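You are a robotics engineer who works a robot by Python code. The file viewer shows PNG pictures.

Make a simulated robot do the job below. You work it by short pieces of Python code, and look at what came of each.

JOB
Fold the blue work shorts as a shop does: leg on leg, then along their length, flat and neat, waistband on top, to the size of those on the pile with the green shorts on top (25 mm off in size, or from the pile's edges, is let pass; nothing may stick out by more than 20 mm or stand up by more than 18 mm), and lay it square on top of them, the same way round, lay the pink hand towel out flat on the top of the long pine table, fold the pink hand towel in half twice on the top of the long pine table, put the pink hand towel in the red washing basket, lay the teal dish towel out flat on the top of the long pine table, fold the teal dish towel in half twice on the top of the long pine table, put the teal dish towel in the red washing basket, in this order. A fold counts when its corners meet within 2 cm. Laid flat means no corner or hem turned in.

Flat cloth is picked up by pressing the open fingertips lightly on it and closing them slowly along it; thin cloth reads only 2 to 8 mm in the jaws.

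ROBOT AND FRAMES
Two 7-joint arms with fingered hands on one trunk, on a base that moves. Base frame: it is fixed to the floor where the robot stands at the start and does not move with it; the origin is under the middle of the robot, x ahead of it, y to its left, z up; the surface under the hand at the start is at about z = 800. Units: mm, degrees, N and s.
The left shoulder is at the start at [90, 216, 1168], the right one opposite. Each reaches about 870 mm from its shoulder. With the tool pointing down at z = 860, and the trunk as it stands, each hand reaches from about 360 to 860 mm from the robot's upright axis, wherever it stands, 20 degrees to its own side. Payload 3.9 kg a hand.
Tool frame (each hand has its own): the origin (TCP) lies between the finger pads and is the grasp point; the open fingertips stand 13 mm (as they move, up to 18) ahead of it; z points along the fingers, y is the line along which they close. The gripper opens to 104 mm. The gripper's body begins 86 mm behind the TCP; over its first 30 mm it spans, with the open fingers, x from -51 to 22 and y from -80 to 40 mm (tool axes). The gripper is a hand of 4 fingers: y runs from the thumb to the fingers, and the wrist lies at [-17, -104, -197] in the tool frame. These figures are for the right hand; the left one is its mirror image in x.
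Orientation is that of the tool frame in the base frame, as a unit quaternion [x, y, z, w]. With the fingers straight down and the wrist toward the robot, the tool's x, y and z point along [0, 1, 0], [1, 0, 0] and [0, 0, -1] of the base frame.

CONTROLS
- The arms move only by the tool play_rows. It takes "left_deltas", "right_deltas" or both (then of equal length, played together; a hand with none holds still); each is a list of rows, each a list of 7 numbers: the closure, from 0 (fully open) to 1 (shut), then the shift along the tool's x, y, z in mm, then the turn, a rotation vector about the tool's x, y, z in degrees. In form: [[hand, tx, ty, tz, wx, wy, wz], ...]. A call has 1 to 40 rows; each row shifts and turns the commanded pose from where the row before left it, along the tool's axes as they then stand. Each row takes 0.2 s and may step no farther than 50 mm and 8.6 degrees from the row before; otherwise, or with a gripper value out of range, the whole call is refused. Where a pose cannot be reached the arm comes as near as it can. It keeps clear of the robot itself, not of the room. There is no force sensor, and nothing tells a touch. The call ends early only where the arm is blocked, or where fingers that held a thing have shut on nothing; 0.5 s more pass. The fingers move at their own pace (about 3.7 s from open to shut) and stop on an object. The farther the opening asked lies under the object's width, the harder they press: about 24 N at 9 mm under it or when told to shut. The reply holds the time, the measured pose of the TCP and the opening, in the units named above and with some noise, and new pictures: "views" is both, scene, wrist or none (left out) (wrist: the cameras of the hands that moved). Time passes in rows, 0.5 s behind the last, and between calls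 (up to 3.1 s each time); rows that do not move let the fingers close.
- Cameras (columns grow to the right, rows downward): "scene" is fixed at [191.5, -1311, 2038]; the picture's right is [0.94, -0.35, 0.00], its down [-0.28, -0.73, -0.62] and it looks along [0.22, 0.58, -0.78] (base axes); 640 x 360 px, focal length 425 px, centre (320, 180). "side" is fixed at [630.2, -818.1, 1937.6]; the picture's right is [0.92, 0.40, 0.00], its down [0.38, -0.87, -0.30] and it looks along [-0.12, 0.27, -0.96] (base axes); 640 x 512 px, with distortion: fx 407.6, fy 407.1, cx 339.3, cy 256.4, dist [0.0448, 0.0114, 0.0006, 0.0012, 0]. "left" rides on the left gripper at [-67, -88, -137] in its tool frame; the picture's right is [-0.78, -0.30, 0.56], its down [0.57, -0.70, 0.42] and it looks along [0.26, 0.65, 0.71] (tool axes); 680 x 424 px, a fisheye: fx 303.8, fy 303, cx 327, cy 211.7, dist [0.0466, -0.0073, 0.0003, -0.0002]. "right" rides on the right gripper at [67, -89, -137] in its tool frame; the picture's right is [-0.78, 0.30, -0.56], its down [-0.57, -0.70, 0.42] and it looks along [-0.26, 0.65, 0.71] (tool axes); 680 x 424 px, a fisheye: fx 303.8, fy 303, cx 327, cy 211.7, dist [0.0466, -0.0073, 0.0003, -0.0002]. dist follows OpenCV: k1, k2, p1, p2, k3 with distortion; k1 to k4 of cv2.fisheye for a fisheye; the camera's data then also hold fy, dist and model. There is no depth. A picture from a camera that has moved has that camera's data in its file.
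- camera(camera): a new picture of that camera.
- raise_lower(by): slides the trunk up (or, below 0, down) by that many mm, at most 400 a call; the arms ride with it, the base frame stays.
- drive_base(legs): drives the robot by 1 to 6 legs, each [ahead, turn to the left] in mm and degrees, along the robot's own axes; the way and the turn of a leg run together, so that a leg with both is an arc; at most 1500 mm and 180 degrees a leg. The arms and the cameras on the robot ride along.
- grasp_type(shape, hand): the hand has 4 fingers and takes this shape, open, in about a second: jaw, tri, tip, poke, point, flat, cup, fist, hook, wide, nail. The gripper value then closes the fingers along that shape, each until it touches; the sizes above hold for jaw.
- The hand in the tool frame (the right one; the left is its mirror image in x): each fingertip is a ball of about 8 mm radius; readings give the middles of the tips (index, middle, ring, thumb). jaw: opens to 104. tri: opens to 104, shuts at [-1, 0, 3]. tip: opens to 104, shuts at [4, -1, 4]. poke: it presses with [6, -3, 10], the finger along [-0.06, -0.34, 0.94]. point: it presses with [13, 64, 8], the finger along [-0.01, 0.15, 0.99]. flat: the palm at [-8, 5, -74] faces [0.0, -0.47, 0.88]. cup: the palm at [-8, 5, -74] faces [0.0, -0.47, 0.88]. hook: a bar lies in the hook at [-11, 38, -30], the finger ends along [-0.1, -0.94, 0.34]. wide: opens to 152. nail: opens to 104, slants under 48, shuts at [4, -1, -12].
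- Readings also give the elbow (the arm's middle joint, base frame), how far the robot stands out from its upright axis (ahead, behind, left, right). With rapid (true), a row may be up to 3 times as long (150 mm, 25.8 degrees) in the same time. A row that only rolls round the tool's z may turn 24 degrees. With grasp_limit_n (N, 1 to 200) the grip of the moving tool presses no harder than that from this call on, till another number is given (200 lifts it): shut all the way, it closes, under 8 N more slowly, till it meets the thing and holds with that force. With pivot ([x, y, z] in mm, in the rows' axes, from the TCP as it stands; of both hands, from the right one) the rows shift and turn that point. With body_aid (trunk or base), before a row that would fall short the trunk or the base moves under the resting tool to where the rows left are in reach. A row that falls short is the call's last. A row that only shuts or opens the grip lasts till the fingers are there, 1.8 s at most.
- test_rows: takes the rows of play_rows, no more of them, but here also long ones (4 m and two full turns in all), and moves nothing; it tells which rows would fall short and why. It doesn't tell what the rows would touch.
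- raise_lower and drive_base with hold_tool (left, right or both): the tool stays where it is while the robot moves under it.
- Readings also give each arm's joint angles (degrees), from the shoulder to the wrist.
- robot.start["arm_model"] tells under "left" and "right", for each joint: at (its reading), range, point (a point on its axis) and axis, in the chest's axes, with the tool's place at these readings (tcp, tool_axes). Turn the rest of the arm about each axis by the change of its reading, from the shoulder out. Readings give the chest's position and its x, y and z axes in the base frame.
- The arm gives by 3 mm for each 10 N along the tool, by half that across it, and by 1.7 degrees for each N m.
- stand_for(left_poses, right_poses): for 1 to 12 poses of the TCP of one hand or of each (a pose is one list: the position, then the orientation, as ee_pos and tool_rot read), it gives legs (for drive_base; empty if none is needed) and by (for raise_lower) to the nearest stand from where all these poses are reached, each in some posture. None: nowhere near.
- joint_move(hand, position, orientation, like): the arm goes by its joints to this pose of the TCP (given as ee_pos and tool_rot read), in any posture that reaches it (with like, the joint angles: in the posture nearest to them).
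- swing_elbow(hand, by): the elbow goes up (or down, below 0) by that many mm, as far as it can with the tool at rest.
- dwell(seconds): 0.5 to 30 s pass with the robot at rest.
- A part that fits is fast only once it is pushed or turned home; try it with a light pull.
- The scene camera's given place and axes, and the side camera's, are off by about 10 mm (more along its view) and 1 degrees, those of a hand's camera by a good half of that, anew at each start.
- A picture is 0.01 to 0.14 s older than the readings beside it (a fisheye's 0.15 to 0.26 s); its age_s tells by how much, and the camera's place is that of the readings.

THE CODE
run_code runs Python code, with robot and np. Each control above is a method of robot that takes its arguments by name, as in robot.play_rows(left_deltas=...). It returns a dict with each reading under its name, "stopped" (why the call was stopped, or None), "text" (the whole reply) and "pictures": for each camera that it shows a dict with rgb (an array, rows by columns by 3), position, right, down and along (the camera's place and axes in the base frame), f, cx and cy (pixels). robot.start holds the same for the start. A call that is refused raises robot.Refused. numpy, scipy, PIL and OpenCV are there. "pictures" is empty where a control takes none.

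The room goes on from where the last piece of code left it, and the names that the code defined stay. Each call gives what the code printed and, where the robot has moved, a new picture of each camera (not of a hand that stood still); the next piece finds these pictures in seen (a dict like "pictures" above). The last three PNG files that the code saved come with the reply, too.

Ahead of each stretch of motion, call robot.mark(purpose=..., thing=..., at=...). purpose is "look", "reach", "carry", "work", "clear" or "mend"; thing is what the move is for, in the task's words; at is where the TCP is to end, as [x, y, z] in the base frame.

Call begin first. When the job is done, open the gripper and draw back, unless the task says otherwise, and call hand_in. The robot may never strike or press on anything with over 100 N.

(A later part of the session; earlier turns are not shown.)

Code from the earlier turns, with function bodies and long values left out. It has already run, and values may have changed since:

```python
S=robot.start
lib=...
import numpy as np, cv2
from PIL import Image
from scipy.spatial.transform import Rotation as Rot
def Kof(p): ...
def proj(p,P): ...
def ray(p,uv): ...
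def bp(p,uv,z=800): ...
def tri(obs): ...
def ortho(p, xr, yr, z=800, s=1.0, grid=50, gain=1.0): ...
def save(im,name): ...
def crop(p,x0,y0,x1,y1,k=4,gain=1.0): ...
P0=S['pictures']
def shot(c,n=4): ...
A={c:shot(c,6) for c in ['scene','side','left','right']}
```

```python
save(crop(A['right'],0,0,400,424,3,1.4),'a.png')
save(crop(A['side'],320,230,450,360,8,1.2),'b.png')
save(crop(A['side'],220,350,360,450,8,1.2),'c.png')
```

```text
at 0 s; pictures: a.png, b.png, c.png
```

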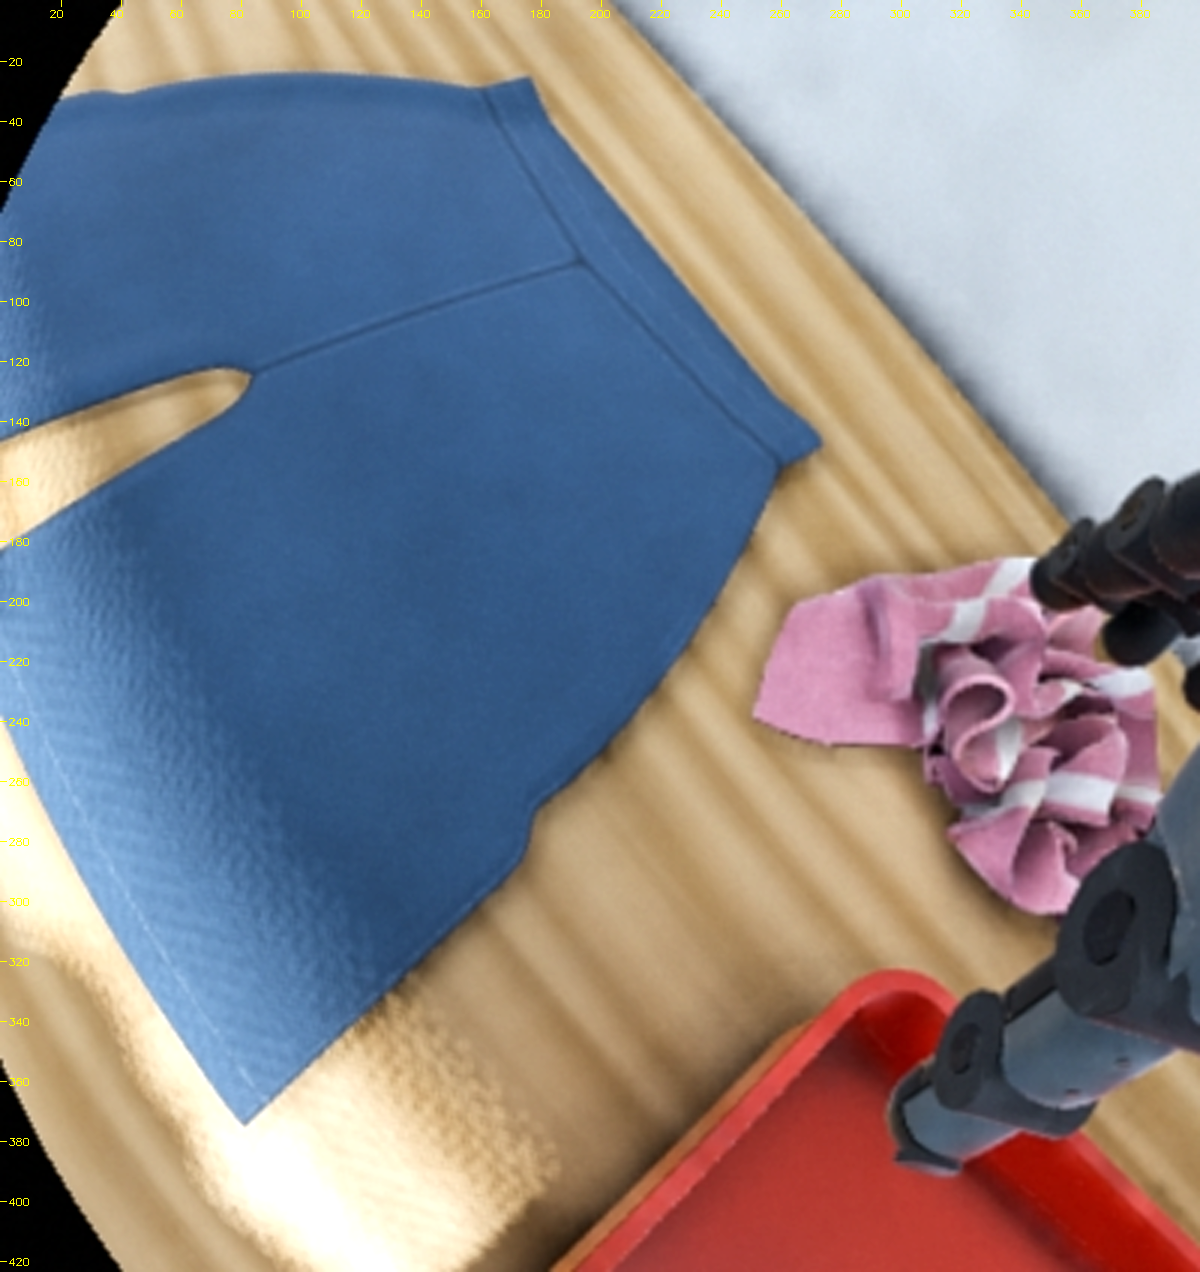

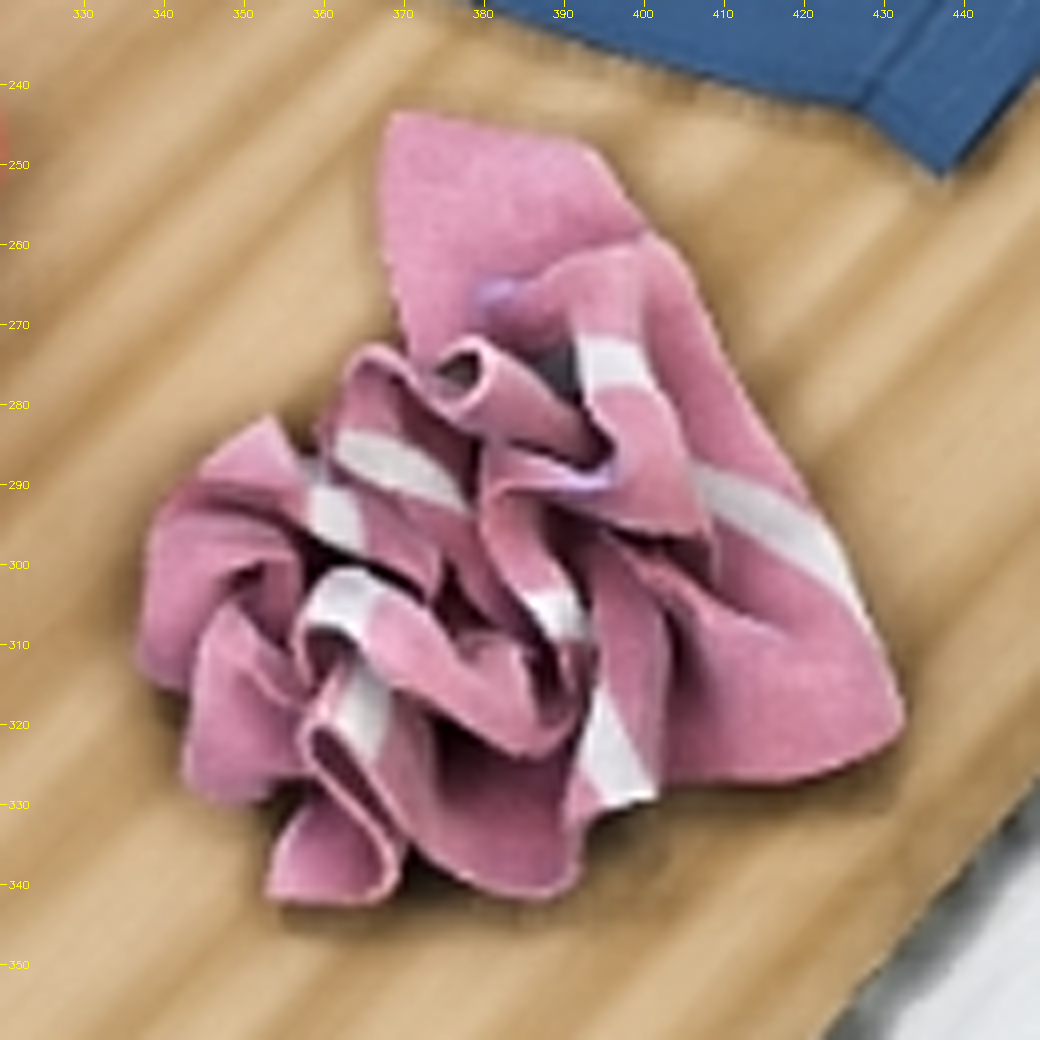

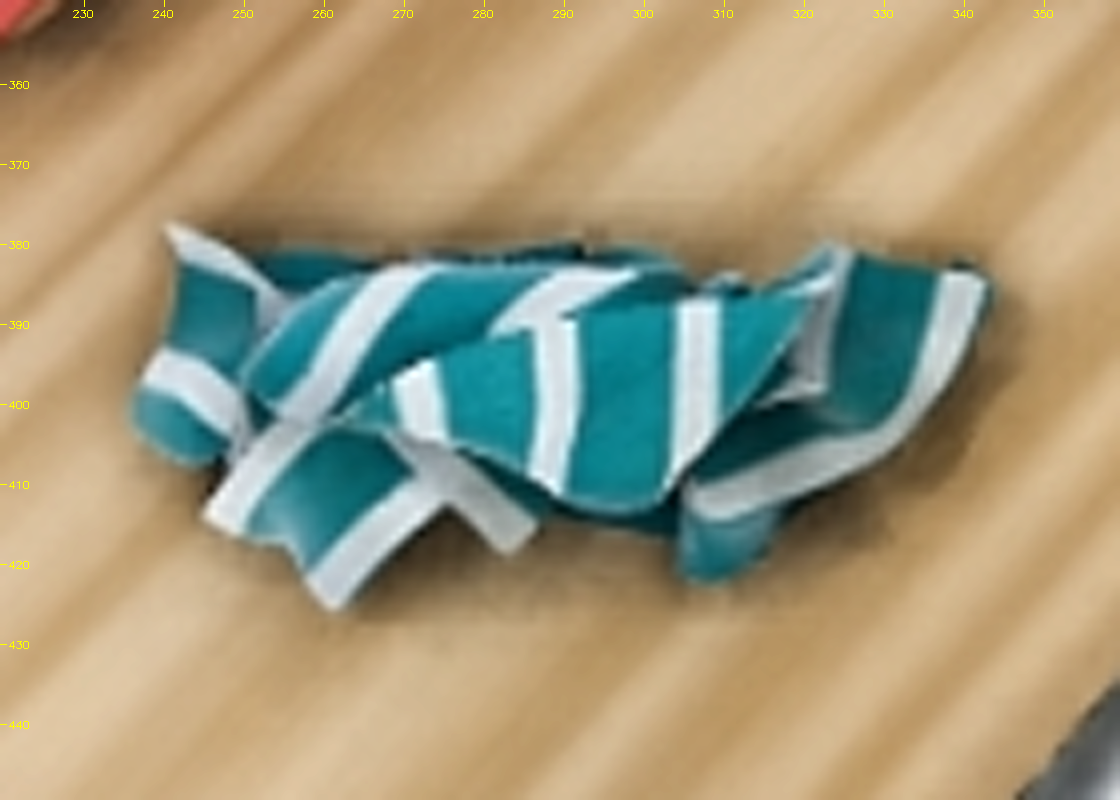

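```python
from scipy.optimize import least_squares
def cp(x0,y0,k): return lambda a,b:(x0+a/k-.5,y0+b/k-.5)
OBS=[] # (camname, pic, pointname, uv)
def add(c,p,f,d):
    for n,(a,b) in d.items(): OBS.append((c,{k:v for k,v in p.items() if k!='rgb'},n,np.array(f(a,b))))
add('side',A['side'],cp(280,40,5),dict(WL=(1194,617),WR=(790,1061),J=(917,771),C=(629,549),HLo=(718,73),HLi=(442,342),HRi=(368,407),BL=(1140,578),BR=(738,1016),PK=(447,1021),Lth=(803,46),Lix=(1040,148)))
add('scene',A['scene'],cp(220,60,7),dict(WL=(986,218),WR=(1043,684),J=(917,443),HLo=(250,116),HRi=(204,497),HRo=(163,865),BL=(924,226),BR=(972,687),PK=(758,866),Rth=(328,610)))
add('scene',A['scene'],cp(250,0,10),dict(Lth=(372,425),Lix=(693,378),G1=(868,244),G2=(903,262),K1=(917,300)))
add('side',A['side'],cp(480,0,8),dict(G1=(925,322),G2=(941,375),K1=(918,432)))
add('left',A['left'],cp(320,120,3),dict(WL=(157,276),WR=(741,81),J=(470,273),C=(562,680),BL=(160,335),BR=(768,133),PK=(1040,263)))
add('right',A['right'],cp(0,0,3),dict(WL=(531,77),WR=(823,441),J=(580,260),C=(251,376),HRo=(245,1125),BL=(482,89),BR=(779,466),PK=(753,716)))
def tipw(r,h,i): return np.array(r[h+'_ee_pos'])+Rot.from_quat(r[h+'_tool_rot']).apply(r[h+'_fingertips'][i])
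KNOWN={'Lth':(tipw(S,'left',3),4),'Lix':(tipw(S,'left',0),4),'Rth':(tipw(S,'right',3),4)}
ZPRI={n:(3,2) for n in ['J','C','HLo','HLi','HRi','HRo']}
CAMS=['scene','side','left','right']
CORR={c:np.zeros(6) for c in CAMS}
def fix(p,c,corr=None):
    x=CORR[c] if corr is None else corr
    M=np.array([p['right'],p['down'],p['along']]).T
    U,_,Vt=np.linalg.svd(M); M=U@Vt
    q=dict(p); q['position']=p['position']+M@x[:3]
    M2=M@Rot.from_rotvec(np.radians(x[3:])).as_matrix()
    q['right'],q['down'],q['along']=M2.T
    return q
def bundle(zt0=(800,4),verbose=True):
    names=sorted({o[2] for o in OBS})
    X0=[]
    for n in names:
        ob=[(fix(o[1],o[0]),o[3]) for o in OBS if o[2]==n]
        X0.append(KNOWN[n][0] if n in KNOWN else (tri(ob)[0] if len(ob)>1 else bp(*ob[0],803)[0]))
    x0=np.concatenate([np.concatenate([CORR[c] for c in CAMS]),[800],np.ravel(X0)])
    def res(x):
        r=[]; C={c:x[6*i:6*i+6] for i,c in enumerate(CAMS)}; zt=x[24]; X=dict(zip(names,x[25:].reshape(-1,3)))
        for c,p,n,uv in OBS: r+=list((proj(fix(p,c,C[c]),X[n])-uv)/(0.5 if c in('scene','side') else 0.9))
        for c in CAMS:
            s=[8,8,14,.8,.8,.8] if c in('scene','side') else [4,4,6,.5,.5,.5]
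            r+=list(C[c]/s)
        r.append((zt-zt0[0])/zt0[1])
        for n in names:
            if n in KNOWN: r+=list((X[n]-KNOWN[n][0])/KNOWN[n][1])
            if n in ZPRI: r.append((X[n][2]-zt-ZPRI[n][0])/ZPRI[n][1])
        return np.array(r)
    s=least_squares(res,x0,loss='soft_l1',f_scale=2)
    x=s.x
    for i,c in enumerate(CAMS): CORR[c]=x[6*i:6*i+6]
    X=dict(zip(names,x[25:].reshape(-1,3)))
    if verbose:
        print('cost',s.cost,'zt',x[24]); 
        for c in CAMS: print(c,np.round(CORR[c],2).tolist())
        for n in names: print(n,X[n],[ (c,np.round(proj(fix(p,c),X[n])-uv,1).tolist()) for c,p,m,uv in OBS if m==n])
    return X,x[24]
X,zt=bundle()
```

```text
cost 12.476680708446931 zt 801.7891119589971
scene [2.56, 5.22, -16.13, -0.05, 0.26, -0.11]
side [5.43, -7.76, -9.44, -0.5, 0.47, 0.43]
left [0.9, -0.97, -0.3, 0.17, 0.11, -0.16]
right [-3.86, -1.83, 2.74, 0.16, -0.76, 0.45]
BL [856.9  16.7 808.7] [('side', [0.0, 0.2]), ('scene', [0.2, -0.3]), ('left', [0.4, 0.1]), ('right', [-0.7, -0.4])]
BR [ 725.8 -352.7  806.3] [('side', [0.0, 0.0]), ('scene', [0.2, 0.0]), ('left', [0.5, 0.4]), ('right', [-0.1, -0.4])]
C [555.9 -83.9 803.9] [('side', [-0.1, -0.1]), ('left', [0.2, 0.3]), ('right', [0.4, -0.4])]
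G1 [987.9 524.1 824.5] [('scene', [-0.2, -0.2]), ('side', [0.1, 0.2])]
G2 [1001.4  505.6  820.8] [('scene', [0.0, 0.0]), ('side', [-0.0, -0.0])]
HLi [389.8   9.9 804.8] [('side', [0.0, -0.0])]
HLo [482.7 278.4 805. ] [('side', [0.1, 0.1]), ('scene', [-0.2, 0.0])]
HRi [364.1 -54.5 804.5] [('side', [-0.1, 0.1]), ('scene', [-0.0, -0.2])]
HRo [ 271.2 -318.3  806. ] [('scene', [-0.2, 0.5]), ('right', [-0.0, -0.5])]
J [ 772.2 -160.5  805. ] [('side', [-0.1, 0.2]), ('scene', [-0.6, -0.1]), ('left', [-0.8, 0.0]), ('right', [0.8, 0.3])]
K1 [1005.2  492.8  805.2] [('scene', [0.1, 0.1]), ('side', [-0.0, -0.1])]
Lix [ 680.2  -34.4 1152.4] [('side', [-0.0, -0.1]), ('scene', [0.1, 0.2])]
Lth [ 559.9  -23.5 1153.8] [('side', [0.1, -0.1]), ('scene', [0.1, 0.2])]
PK [ 569.  -422.4  801.7] [('side', [-0.0, 0.2]), ('scene', [-0.1, -0.5]), ('left', [-0.4, -0.1]), ('right', [0.1, 0.7])]
Rth [ 355.2 -441.4 1097.8] [('scene', [0.0, -0.0])]
WL [892.7  -1.3 816.7] [('side', [-0.1, -0.2]), ('scene', [0.4, 0.1]), ('left', [0.0, -0.3]), ('right', [-0.5, -0.1])]
WR [ 762.7 -366.4  808. ] [('side', [0.1, -0.4]), ('scene', [0.2, 0.1]), ('left', [0.1, -0.5]), ('right', [-0.3, 0.7])]
at 0 s; pictures: none, as the robot has not moved
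```

```python
TH=np.radians(-19.5)
RT=np.array([[np.cos(TH),-np.sin(TH),0],[np.sin(TH),np.cos(TH),0],[0,0,1]])  # table->base
def T2B(P): return np.asarray(P,float)@RT.T
def B2T(P): return np.asarray(P,float)@RT
def tcam(p,c):
    q=fix(p,c)
    for k in ['position','right','down','along']: q[k]=B2T(q[k])
    return q
AT={c:tcam(A[c],c) for c in A}
for n in X: print(n,B2T(X[n]))
save(ortho(AT['side'],(200,1100),(-950,1000),z=802,s=0.8,grid=50),'a.png')
save(ortho(AT['scene'],(200,1100),(-950,1000),z=802,s=0.8,grid=50),'b.png')
save(np.hstack([ortho(AT[c],(420,860),(580,980),z=825,s=1.4,grid=50,gain=1.3) for c in ['side','scene','left']]),'c.png')
```

```text
BL [802.2 301.8 808.7]
BR [801.9 -90.2 806.3]
C [552.1 106.5 803.9]
G1 [756.3 823.8 824.5]
G2 [775.2 810.8 820.8]
HLi [364.1 139.5 804.8]
HLo [362.1 423.6 805. ]
HRi [361.4  70.1 804.5]
HRo [ 361.9 -209.5  806. ]
J [781.4 106.4 805. ]
K1 [783.  800.1 805.2]
Lix [ 652.6  194.6 1152.4]
Lth [ 535.6  164.8 1153.8]
PK [ 677.4 -208.2  801.7]
Rth [ 482.1 -297.5 1097.8]
WL [841.9 296.7 816.7]
WR [841.3 -90.8 808. ]
at 0 s; pictures: a.png, b.png, c.png
```

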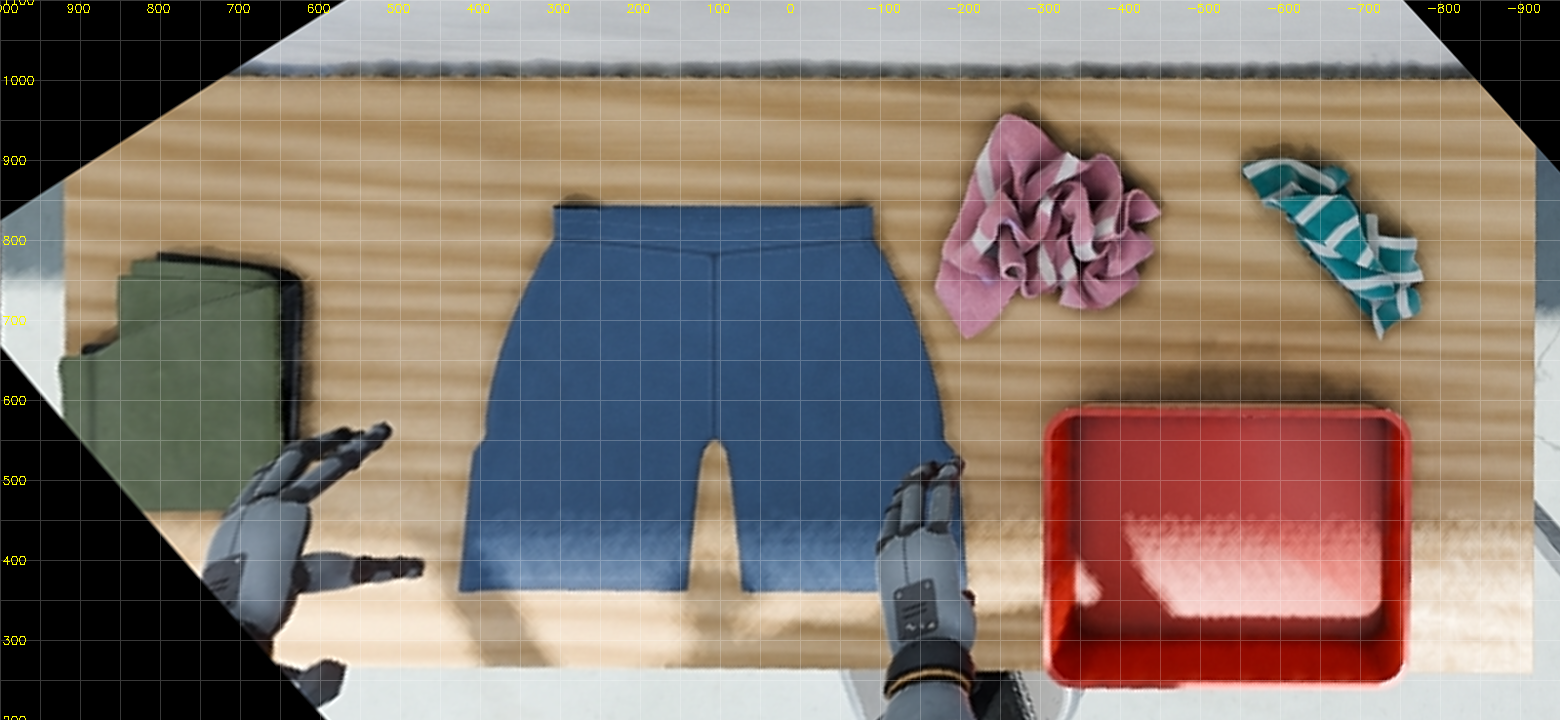

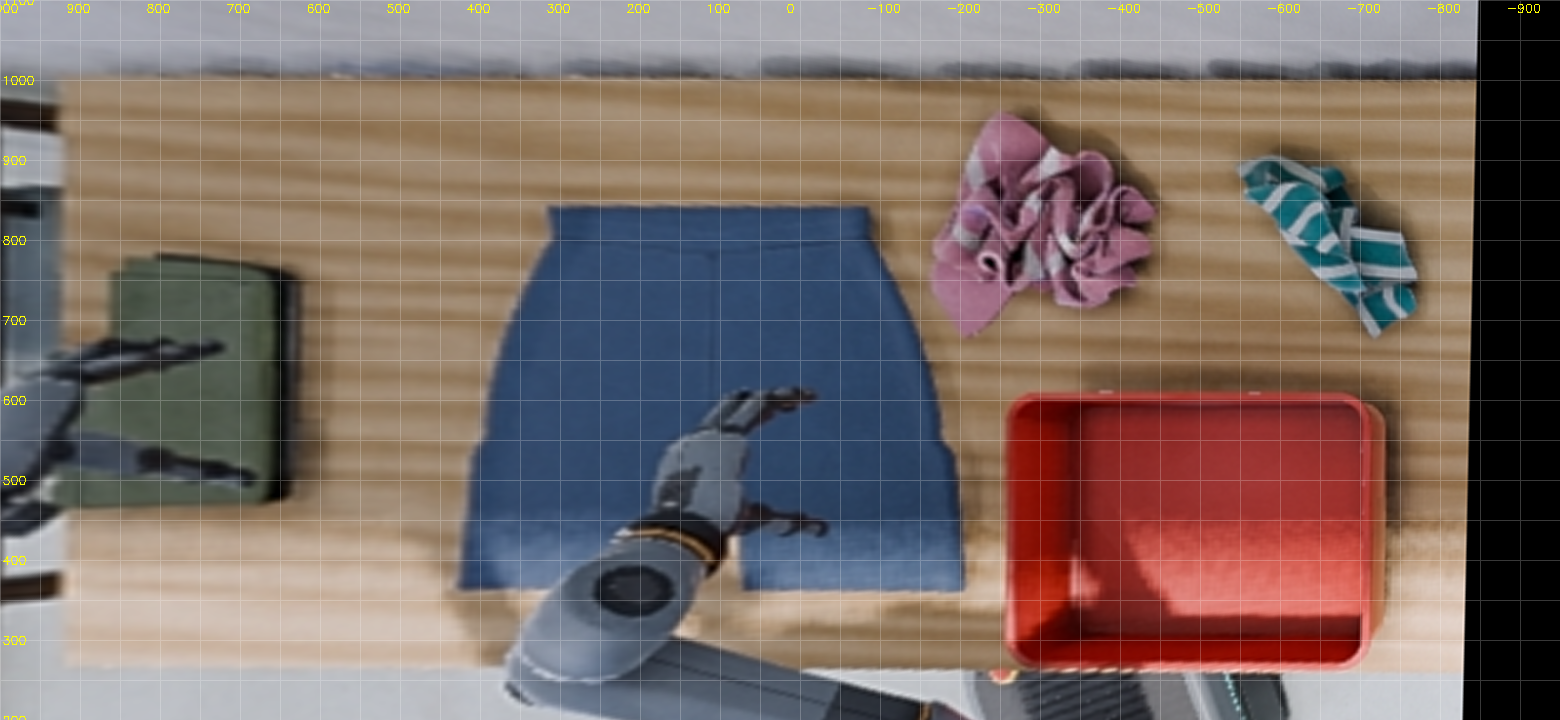

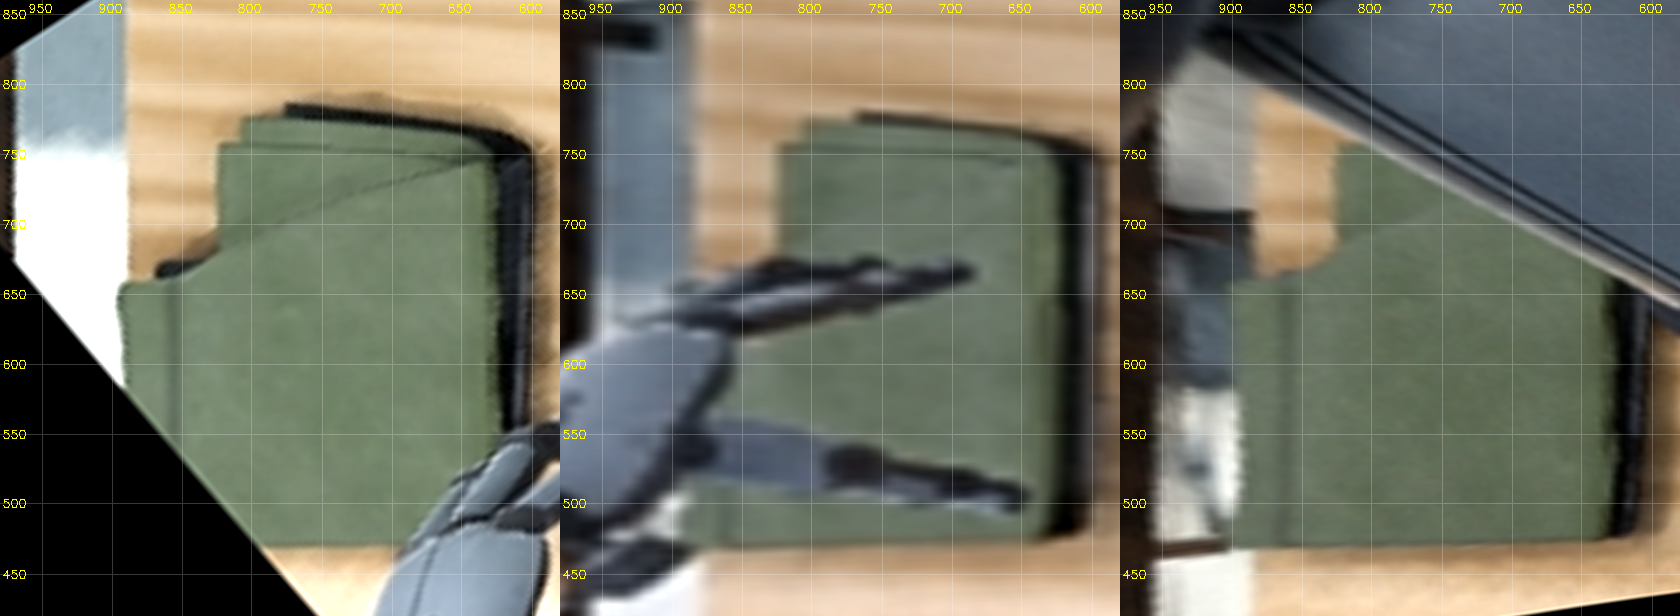

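```python
save(crop(A['scene'],40,0,260,300,4,1.3),'a.png')
save(crop(A['side'],130,0,330,200,5,1.2),'b.png')
save(np.hstack([ortho(AT['scene'],(-500,500),(-500,500),z=z,s=0.7,grid=100,gain=1.3) for z in (250,)]+[ortho(AT['side'],(-500,500),(-500,500),z=250,s=0.7,grid=100)]),'c.png')
```

```text
at 0 s; pictures: a.png, b.png, c.png
```

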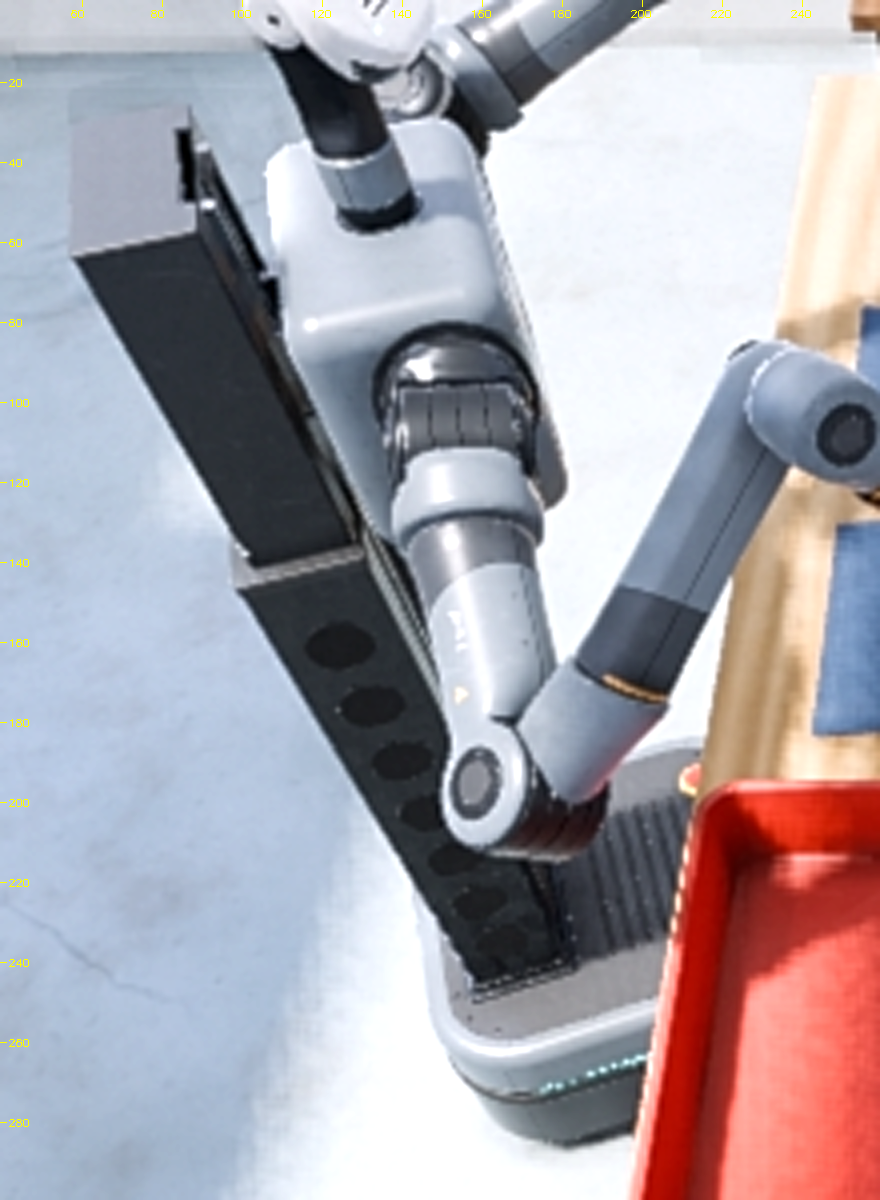

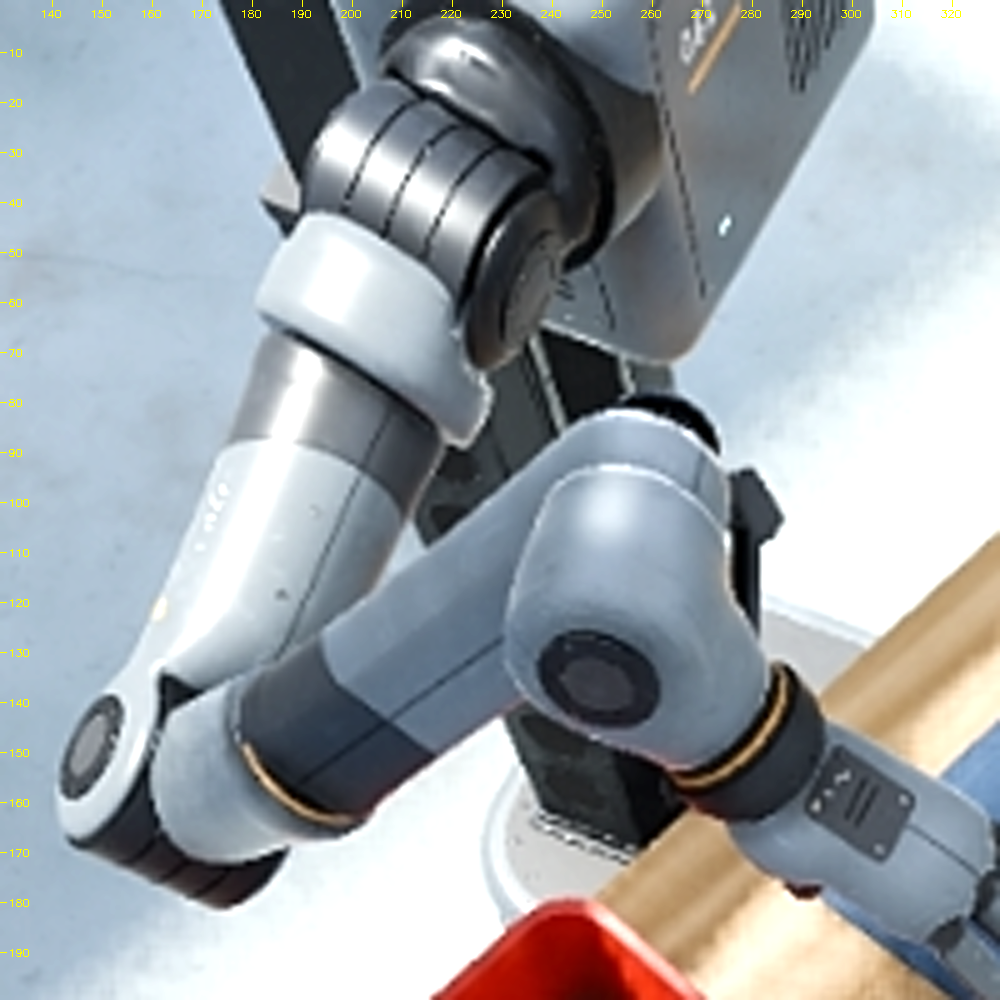

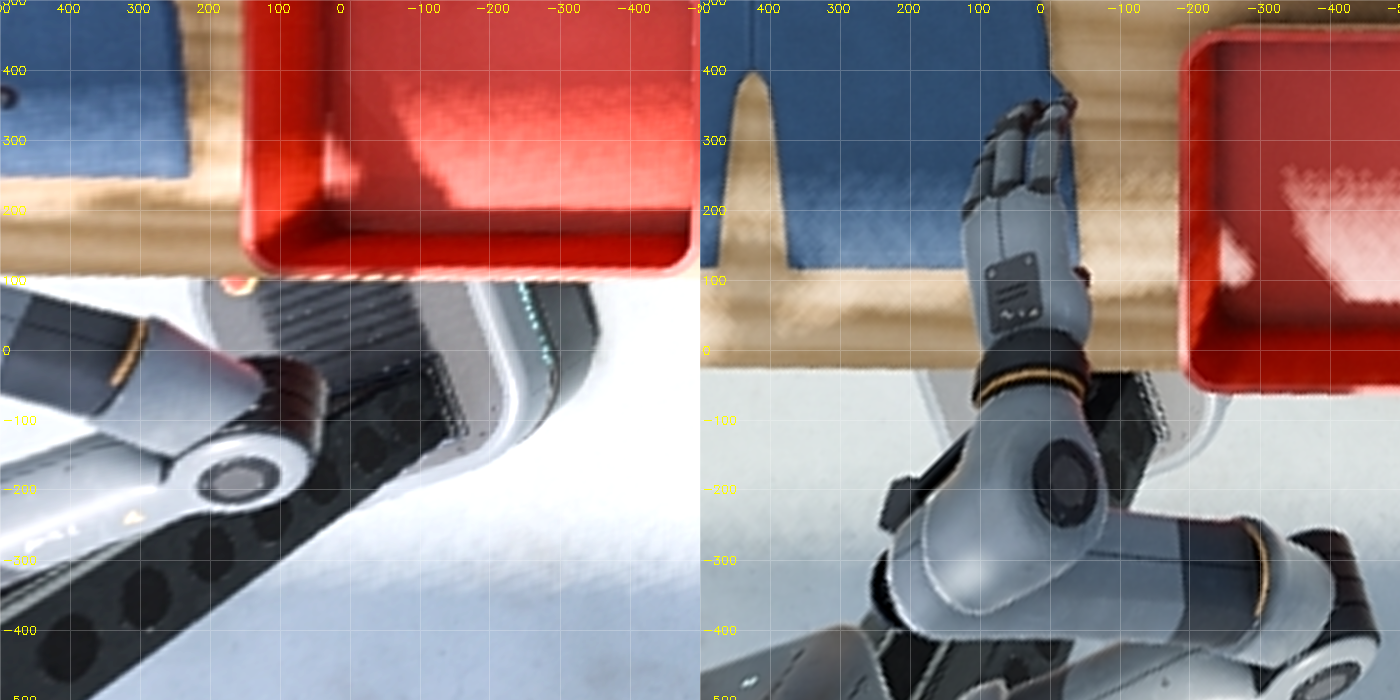

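```python
AB={c:fix(A[c],c) for c in A}
print('torso corner',tri([(AB['side'],(264,70)),(AB['scene'],(179,124))]))
print('column step',tri([(AB['side'],(182,40)),(AB['scene'],(98,146))]))
print('basket', [ (B2T(tri([(AB['side'],a),(AB['scene'],b)])[0]),tri([(AB['side'],a),(AB['scene'],b)])[1]) for a,b in [((318,246),(307,197)),((243,182),(217,197)),((135,280),(198,314)),((208,358),(308,315))]])
AM=S['arm_model']
def fk(h,q):
    m=AM[h]; R=np.eye(3); t=np.zeros(3); pts=[]; axs=[]
    for i in range(7):
        a=np.array(m['axis'][i]); a/=np.linalg.norm(a); p=np.array(m['point'][i])
        pts.append(R@p+t); axs.append(R@a)
        Ri=Rot.from_rotvec(a*np.radians(q[i]-m['at'][i])).as_matrix()
        t=t+R@(p-Ri@p); R=R@Ri
    return R@np.array(m['tcp'])+t, R@np.array(m['tool_axes']).T, np.array(pts), np.array(axs)
def ik(h,p,R,q0,it=60,wmid=0.0):
    m=AM[h]; lo,hi=np.array(m['range']).T; lo=lo+3; hi=hi-3; q=np.array(q0,float)
    for k in range(it):
        P,Rm,pts,axs=fk(h,q)
        e=np.r_[p-P,200*Rot.from_matrix(R@Rm.T).as_rotvec()]
        if np.linalg.norm(e)<0.3: break
        J=np.r_[np.cross(axs,P-pts).T,200*axs.T]
        w=np.ones(7)
        for _ in range(2):
            Jw=J*w; dq=w*(Jw.T@np.linalg.solve(Jw@Jw.T+400*np.eye(6),e))
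            bl=((q<=lo+1e-6)&(dq<0))|((q>=hi-1e-6)&(dq>0)); w[bl]=0
        dq=np.degrees(dq); mx=np.abs(dq).max()
        if mx>15: dq*=15/mx
        q=np.clip(q+dq,lo,hi)
    return q,np.linalg.norm(e)
for h in ['left','right']:
    P,R,pts,axs=fk(h,S[h+'_joint angles']); print(h,P,pts)
    print(fk(h,[0,0,0,0,0,0,0])[2],fk(h,[0,0,0,0,0,0,0])[:2])
import inspect
print([a for a in dir(robot) if not a.startswith('_')])
```

```text
torso corner (array([ 114.9, -125.8,  989.5]), [0.6174924880417116, 0.6174924880417674])
column step (array([-166.7, -107.3,  960.6]), [1.5537039014673497, 1.5537039014674372])
basket [(array([ 598.2, -336. ,  891.4]), [3.9773507533866956, 3.977350753386883]), (array([ 304. , -339.4,  896.9]), [3.819738986744097, 3.8197389867439377]), (array([ 296.1, -730.4,  876.5]), [2.793171537095475, 2.7931715370953256]), (array([ 598.2, -738. ,  881.4]), [4.852789876777975, 4.852789876777962])]
left [620.9 -22.   12.8] [[ 69.8 153.7   0.1]
 [ 89.9 215.9  23.8]
 [167.6 244.   50.3]
 [356.3 282.  119.5]
 [435.7 213.6 162.1]
 [516.7  -7.  209.6]
 [549.7  -6.5 165.6]]
[[  69.8  153.7    0.1]
 [  69.7  223.2    0.1]
 [  69.7  223.1  -86.7]
 [  99.6  223.2 -289.1]
 [  69.8  223.1 -398.2]
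 [  69.8  284.6 -629.9]
 [  69.9  284.5 -684.9]] (array([  35.2,  267.6, -849.8]), array([[ 0. ,  0.8, -0.6],
       [ 1. , -0. , -0. ],
       [-0. , -0.6, -0.8]]))
right [ 414.5 -441.   -44. ] [[  69.8 -153.4    0.1]
 [  65.4 -222.8    0.6]
 [  54.1 -303.5  -29.3]
 [  50.5 -500.9  -82.4]
 [ 136.  -486.9   -9.6]
 [ 310.  -456.6  152.6]
 [ 343.1 -456.9  108.7]]
[[  69.8 -153.4    0.1]
 [  69.8 -222.9    0.1]
 [  69.9 -222.9  -86.6]
 [  99.6 -222.9 -289. ]
 [  69.8 -223.  -398.1]
 [  69.8 -284.5 -629.8]
 [  69.8 -284.6 -684.8]] (array([  35. , -267.7, -849.6]), array([[ 0. ,  0.8, -0.6],
       [ 1. , -0. , -0. ],
       [-0. , -0.6, -0.8]]))
['Refused', 'start']
at 0 s; pictures: none, as the robot has not moved
```

```python
lib2=r'''
from scipy.spatial.transform import Slerp
from scipy.interpolate import PchipInterpolator
R0=np.array([[0,1,0],[1,0,0],[0,0,-1.]]).T
def ori(yaw=0,tilt=0,lean=0):
    # table frame. yaw: heading of tool y; tilt>0: fingers point toward tool +y; lean>0: fingers point toward tool +x
    return Rot.from_euler('z',yaw,degrees=True).as_matrix()@R0@Rot.from_euler('y',lean,degrees=True).as_matrix()@Rot.from_euler('x',-tilt,degrees=True).as_matrix()
ST={}
def upd(r):
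    for k,v in r.items():
        if k not in('pictures','text'): ST[k]=v
    return r
def pose(h): return B2T(ST[h+'_ee_pos']), RT.T@Rot.from_quat(ST[h+'_tool_rot']).as_matrix()
def tips(h):
    p,R=pose(h); return p+np.array(ST[h+'_fingertips'])@R.T
def base():
    x,y,a=ST['robot x, y, heading']; p=B2T([x,y,0]); return np.array([p[0],p[1],a-np.degrees(TH)])
def deltas(p,R,seq):
    rows=[]
    for q,Q,g in seq:
        rows.append([float(np.clip(g,0,1))]+[float(a) for a in R.T@(np.asarray(q,float)-p)]+[float(a) for a in np.degrees(Rot.from_matrix(R.T@Q).as_rotvec())])
        p,R=np.asarray(q,float),Q
    return rows
def ypr(R):
    M=R
    x=M[:,0]; 
    e=Rot.from_matrix(R0.T@M).as_euler('ZYX',degrees=True)
    return np.array([-e[0],-e[2],e[1]])
def show():
    print('t',ST['clock'],'stopped',ST['stopped'],'base',base(),'chest z',ST['chest position'][2])
    for h in('left','right'):
        p,R=pose(h); print(h,p,'ypr',ypr(R),'gap',ST[h+'_finger_gap'],'q',np.round(ST[h+'_joint angles']).tolist(),'elb',B2T(ST[h+'_elbow']).round())
        print('   tips',np.round(ST[h+'_fingertips'],1).tolist())
'''
open('lib2.py','w').write(lib2); exec(lib2)
upd(S); show()
print(ypr(ori(30,10,20)), ori(0,30,0)[:,2], ori(0,0,30)[:,2])
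import time
def emu(bs,p,R,dz=0):
    # pose wanted with base at bs -> equivalent pose with the base where it is now
    b=base(); Rr=Rot.from_euler('z',b[2]-bs[2],degrees=True).as_matrix()
    return Rr@(np.asarray(p,float)-[bs[0],bs[1],dz])+[b[0],b[1],0], Rr@R
def test(seqs,bs=None,dz=0):
    kw={}
    for h,s in seqs.items():
        if bs is not None: s=[emu(bs,p,R,dz)+(g,) for p,R,g in s]
        kw[h+'_deltas']=deltas(*pose(h),s)
    return robot.test_rows(**kw)
t=time.time()
r=test({'left':[([385,400,900],ori(-60),0),([385,400,812],ori(-60),0),([385,100,1050],ori(-60),0),([385,-190,820],ori(-60),0)],
        'right':[([825,280,900],ori(60),0),([825,280,812],ori(60),0),([825,100,950],ori(60),0),([825,-80,820],ori(60),0)]},bs=(122,43,19.5))
print(time.time()-t,r)
```

```text
t 0.0 stopped None base [ 0.9 -0.5 19.5] chest z 1143.6
left [ 593.5  186.3 1155.9] ypr [19.7 -0.1  0.4] gap 103.8 q [102.0, 41.0, -63.0, 72.0, -107.0, 88.0, -128.0] elb [ 242.  385. 1263.]
   tips [[-11.7, 58.8, 3.3], [11.1, 59.4, 4.2], [34.5, 59.7, 0.3], [0.8, -60.2, 1.4]]
right [ 538.3 -277.  1099.3] ypr [19.4  0.  -0.3] gap 103.8 q [-12.0, 69.0, 48.0, 131.0, 80.0, -96.0, 22.0] elb [ 215. -455. 1062.]
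   tips [[12.2, 59.0, 3.5], [-10.6, 60.3, 3.7], [-35.7, 58.8, 0.6], [-0.5, -59.7, 1.3]]
[30. 10. 20.] [ 0.5  0.  -0.9] [ 0.   0.5 -0.9]
0.9303336143493652 {'stopped': None, 'text': 'left hand would fall short: row 1, 2, 3, 4 (row 1: joint 7 at its end (1 is at the shoulder); short by 210.0 mm and 37.0 degrees; another posture of the arm reaches the last pose; with body_aid the robot looks for a place from which the rows are in reach)\nleft fingertips at the last pose, as now bent (base frame): [[170.0, -369.0, 818.0], [193.0, -366.0, 817.0], [216.0, -361.0, 821.0], [160.0, -250.0, 820.0]]\nright fingertips at the last pose, as now bent (base frame): [[659.0, -304.0, 817.0], [675.0, -321.0, 816.0], [690.0, -339.0, 820.0], [576.0, -390.0, 819.0]]', 'left hand would fall short': 'row 1, 2, 3, 4 (row 1: joint 7 at its end (1 is at the shoulder); short by 210.0 mm and 37.0 degrees; another posture of the arm reaches the last pose; with body_aid the robot looks for a place from which the rows are in reach)', 'left fingertips at the last pose, as now bent (base frame)': [[170.0, -369.0, 818.0], [193.0, -366.0, 817.0], [216.0, -361.0, 821.0], [160.0, -250.0, 820.0]], 'right fingertips at the last pose, as now bent (base frame)': [[659.0, -304.0, 817.0], [675.0, -321.0, 816.0], [690.0, -339.0, 820.0], [576.0, -390.0, 819.0]], 'pictures': {}}
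at 0 s; pictures: scene, side
```

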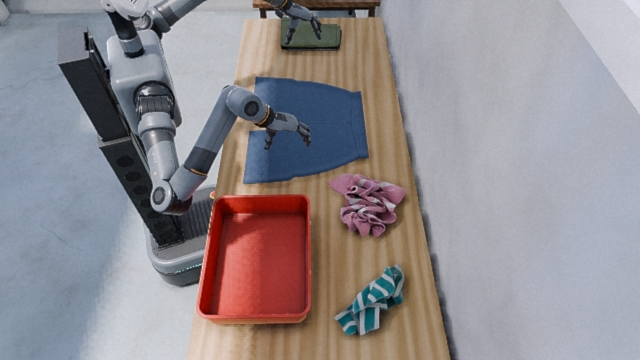

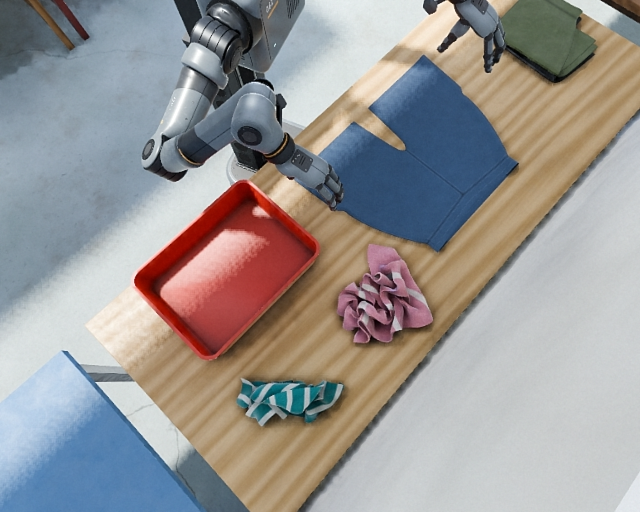

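```python
lib3=r'''
def _rod(a,th):
    K=np.array([[0,-a[2],a[1]],[a[2],0,-a[0]],[-a[1],a[0],0]])
    return np.eye(3)+np.sin(th)[:,None,None]*K+(1-np.cos(th))[:,None,None]*(K@K)
def fkN(h,Q):
    m=AM[h]; N=len(Q); R=np.tile(np.eye(3),(N,1,1)); t=np.zeros((N,3)); pts=[]; axs=[]
    for i in range(7):
        a=np.array(m['axis'][i]); a=a/np.linalg.norm(a); p=np.array(m['point'][i])
        pts.append(R@p+t); axs.append(R@a)
        Ri=_rod(a,np.radians(Q[:,i]-m['at'][i]))
        t=t+np.einsum('nij,nj->ni',R,p-Ri@p); R=R@Ri
    return R@np.array(m['tcp'])+t, R@np.array(m['tool_axes']).T, np.stack(pts,1), np.stack(axs,1)
def ikN(h,P,R,Q,it=40,mar=4):
    lo,hi=np.array(AM[h]['range']).T; lo=lo+mar; hi=hi-mar; Q=np.clip(np.array(Q,float),lo,hi)
    for k in range(it+1):
        p,Rm,pts,axs=fkN(h,Q)
        e=np.concatenate([P-p,200*Rot.from_matrix(R@Rm.transpose(0,2,1)).as_rotvec()],1)
        if k==it: break
        J=np.concatenate([np.cross(axs,p[:,None]-pts),200*axs],2).transpose(0,2,1)
        w=np.ones_like(Q)
        for _ in range(2):
            Jw=J*w[:,None,:]
            dq=np.einsum('nji,nj->ni',Jw,np.linalg.solve(Jw@Jw.transpose(0,2,1)+200*np.eye(6),e[...,None])[...,0])
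            w[((Q<=lo+1e-6)&(dq<0))|((Q>=hi-1e-6)&(dq>0))]=0
        dq=np.degrees(dq); mx=np.abs(dq).max(1,keepdims=True)
        Q=np.clip(Q+dq*np.minimum(1,20/np.maximum(mx,1e-9)),lo,hi)
    return Q,np.linalg.norm(e,axis=1),pts
MIR=np.array([1,1,-1,1,-1,-1,-1])
SEEDS=np.array([[-12,69,48,131,80,-96,22],[60,45,60,90,100,-90,90],[100,41,63,72,107,-88,128],[30,60,40,100,80,-70,40]],float)
def tochest(bs,p,R,cz=1143.6):
    Rr=Rot.from_euler('z',-bs[2],degrees=True).as_matrix()
    return Rr@(np.asarray(p,float)-[bs[0],bs[1],cz]),Rr@R
def reach(h,PR):
    P=np.repeat(np.array([a for a,b in PR]),len(SEEDS),0); R=np.repeat(np.array([b for a,b in PR]),len(SEEDS),0)
    Q0=np.tile(SEEDS*(MIR if h=='left' else 1),(len(PR),1))
    Q,e,pts=ikN(h,P,R,Q0)
    e=e.reshape(len(PR),-1); i=e.argmin(1); idx=np.arange(len(PR))*len(SEEDS)+i
    return e.min(1),Q[idx],pts[idx]
'''
open('lib3.py','w').write(lib3); exec(lib3)
t=time.time()
xs=[800,700,600,500,400,300,200]; ys=[300,200,100,0,-100,-200,-300,-400,-500,-600,-700]; yaws=np.arange(-150,151,15)
for cz in (1143.6,1250):
    PR=[tochest((0,0,0),[x,y,812],ori(a),cz) for x in xs for y in ys for a in yaws]
    e,Q,pts=reach('right',PR); ok=(e<1).reshape(len(xs),len(ys),len(yaws))
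    print('right hand, chest',cz); print('     '+''.join('%10d'%y for y in ys))
    for i,x in enumerate(xs): print('%4d '%x+''.join('%10s'%('%d..%d'%(yaws[ok[i,j]].min(),yaws[ok[i,j]].max()) if ok[i,j].any() else '-') for j in range(len(ys))))
print(time.time()-t)
```

```text
right hand, chest 1143.6
            300       200       100         0      -100      -200      -300      -400      -500      -600      -700
 800          -         -         -         -   -15..15   -30..15   -45..15         -         -         -         -
 700          -         -   -30..60   -60..75   -75..75   -90..75  -105..60  -105..45   -90..15  -60..-15         -
 600     30..45   -30..90  -75..120 -105..135 -105..150 -135..150 -150..150 -150..105  -135..60  -120..30  -90..-15
 500     0..105  -60..135 -150..150 -150..150 -150..150  -90..150 -105..150 -120..150 -135..150  -150..60  -135..15
 400     0..135  -60..150 -150..150 -150..150 -150..150  -15..150  -90..150 -105..150 -135..150 -150..150  -150..45
 300     0..150 -150..150 -150..150 -150..150 -150..150   90..150   75..150  -90..150 -135..150 -150..150 -150..120
 200    30..150 -150..150 -150..150 -150..-90-135..-120         -         -   60..150 -135..150 -150..150 -150..135
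right hand, chest 1250
            300       200       100         0      -100      -200      -300      -400      -500      -600      -700
 800          -         -         -         -         -         -         -         -         -         -         -
 700          -         -     0..30   -30..60   -60..60   -75..60   -75..45   -75..30    -60..0         -         -
 600          -     0..75   -45..90  -75..105 -120..120 -135..120 -135..105  -135..75  -120..45  -105..15         -
 500     30..75  -30..120  -75..150 -150..150  -90..150 -105..150 -150..150 -150..150 -150..105  -150..45   -120..0
 400    15..120  -45..150 -150..150 -150..150  -15..150  -30..150 -120..150 -150..150 -150..150  -150..90  -150..30
 300    15..135  -15..150 -150..150 -150..150 -150..150  -30..150  -75..150 -120..150 -150..150 -150..150  -150..45
 200    30..150 -150..150 -150..150 -150..150 -135..150  -60..150  -90..150 -120..150 -150..150 -150..150 -150..120
2.5611586570739746
at 0 s; pictures: none, as the robot has not moved
```

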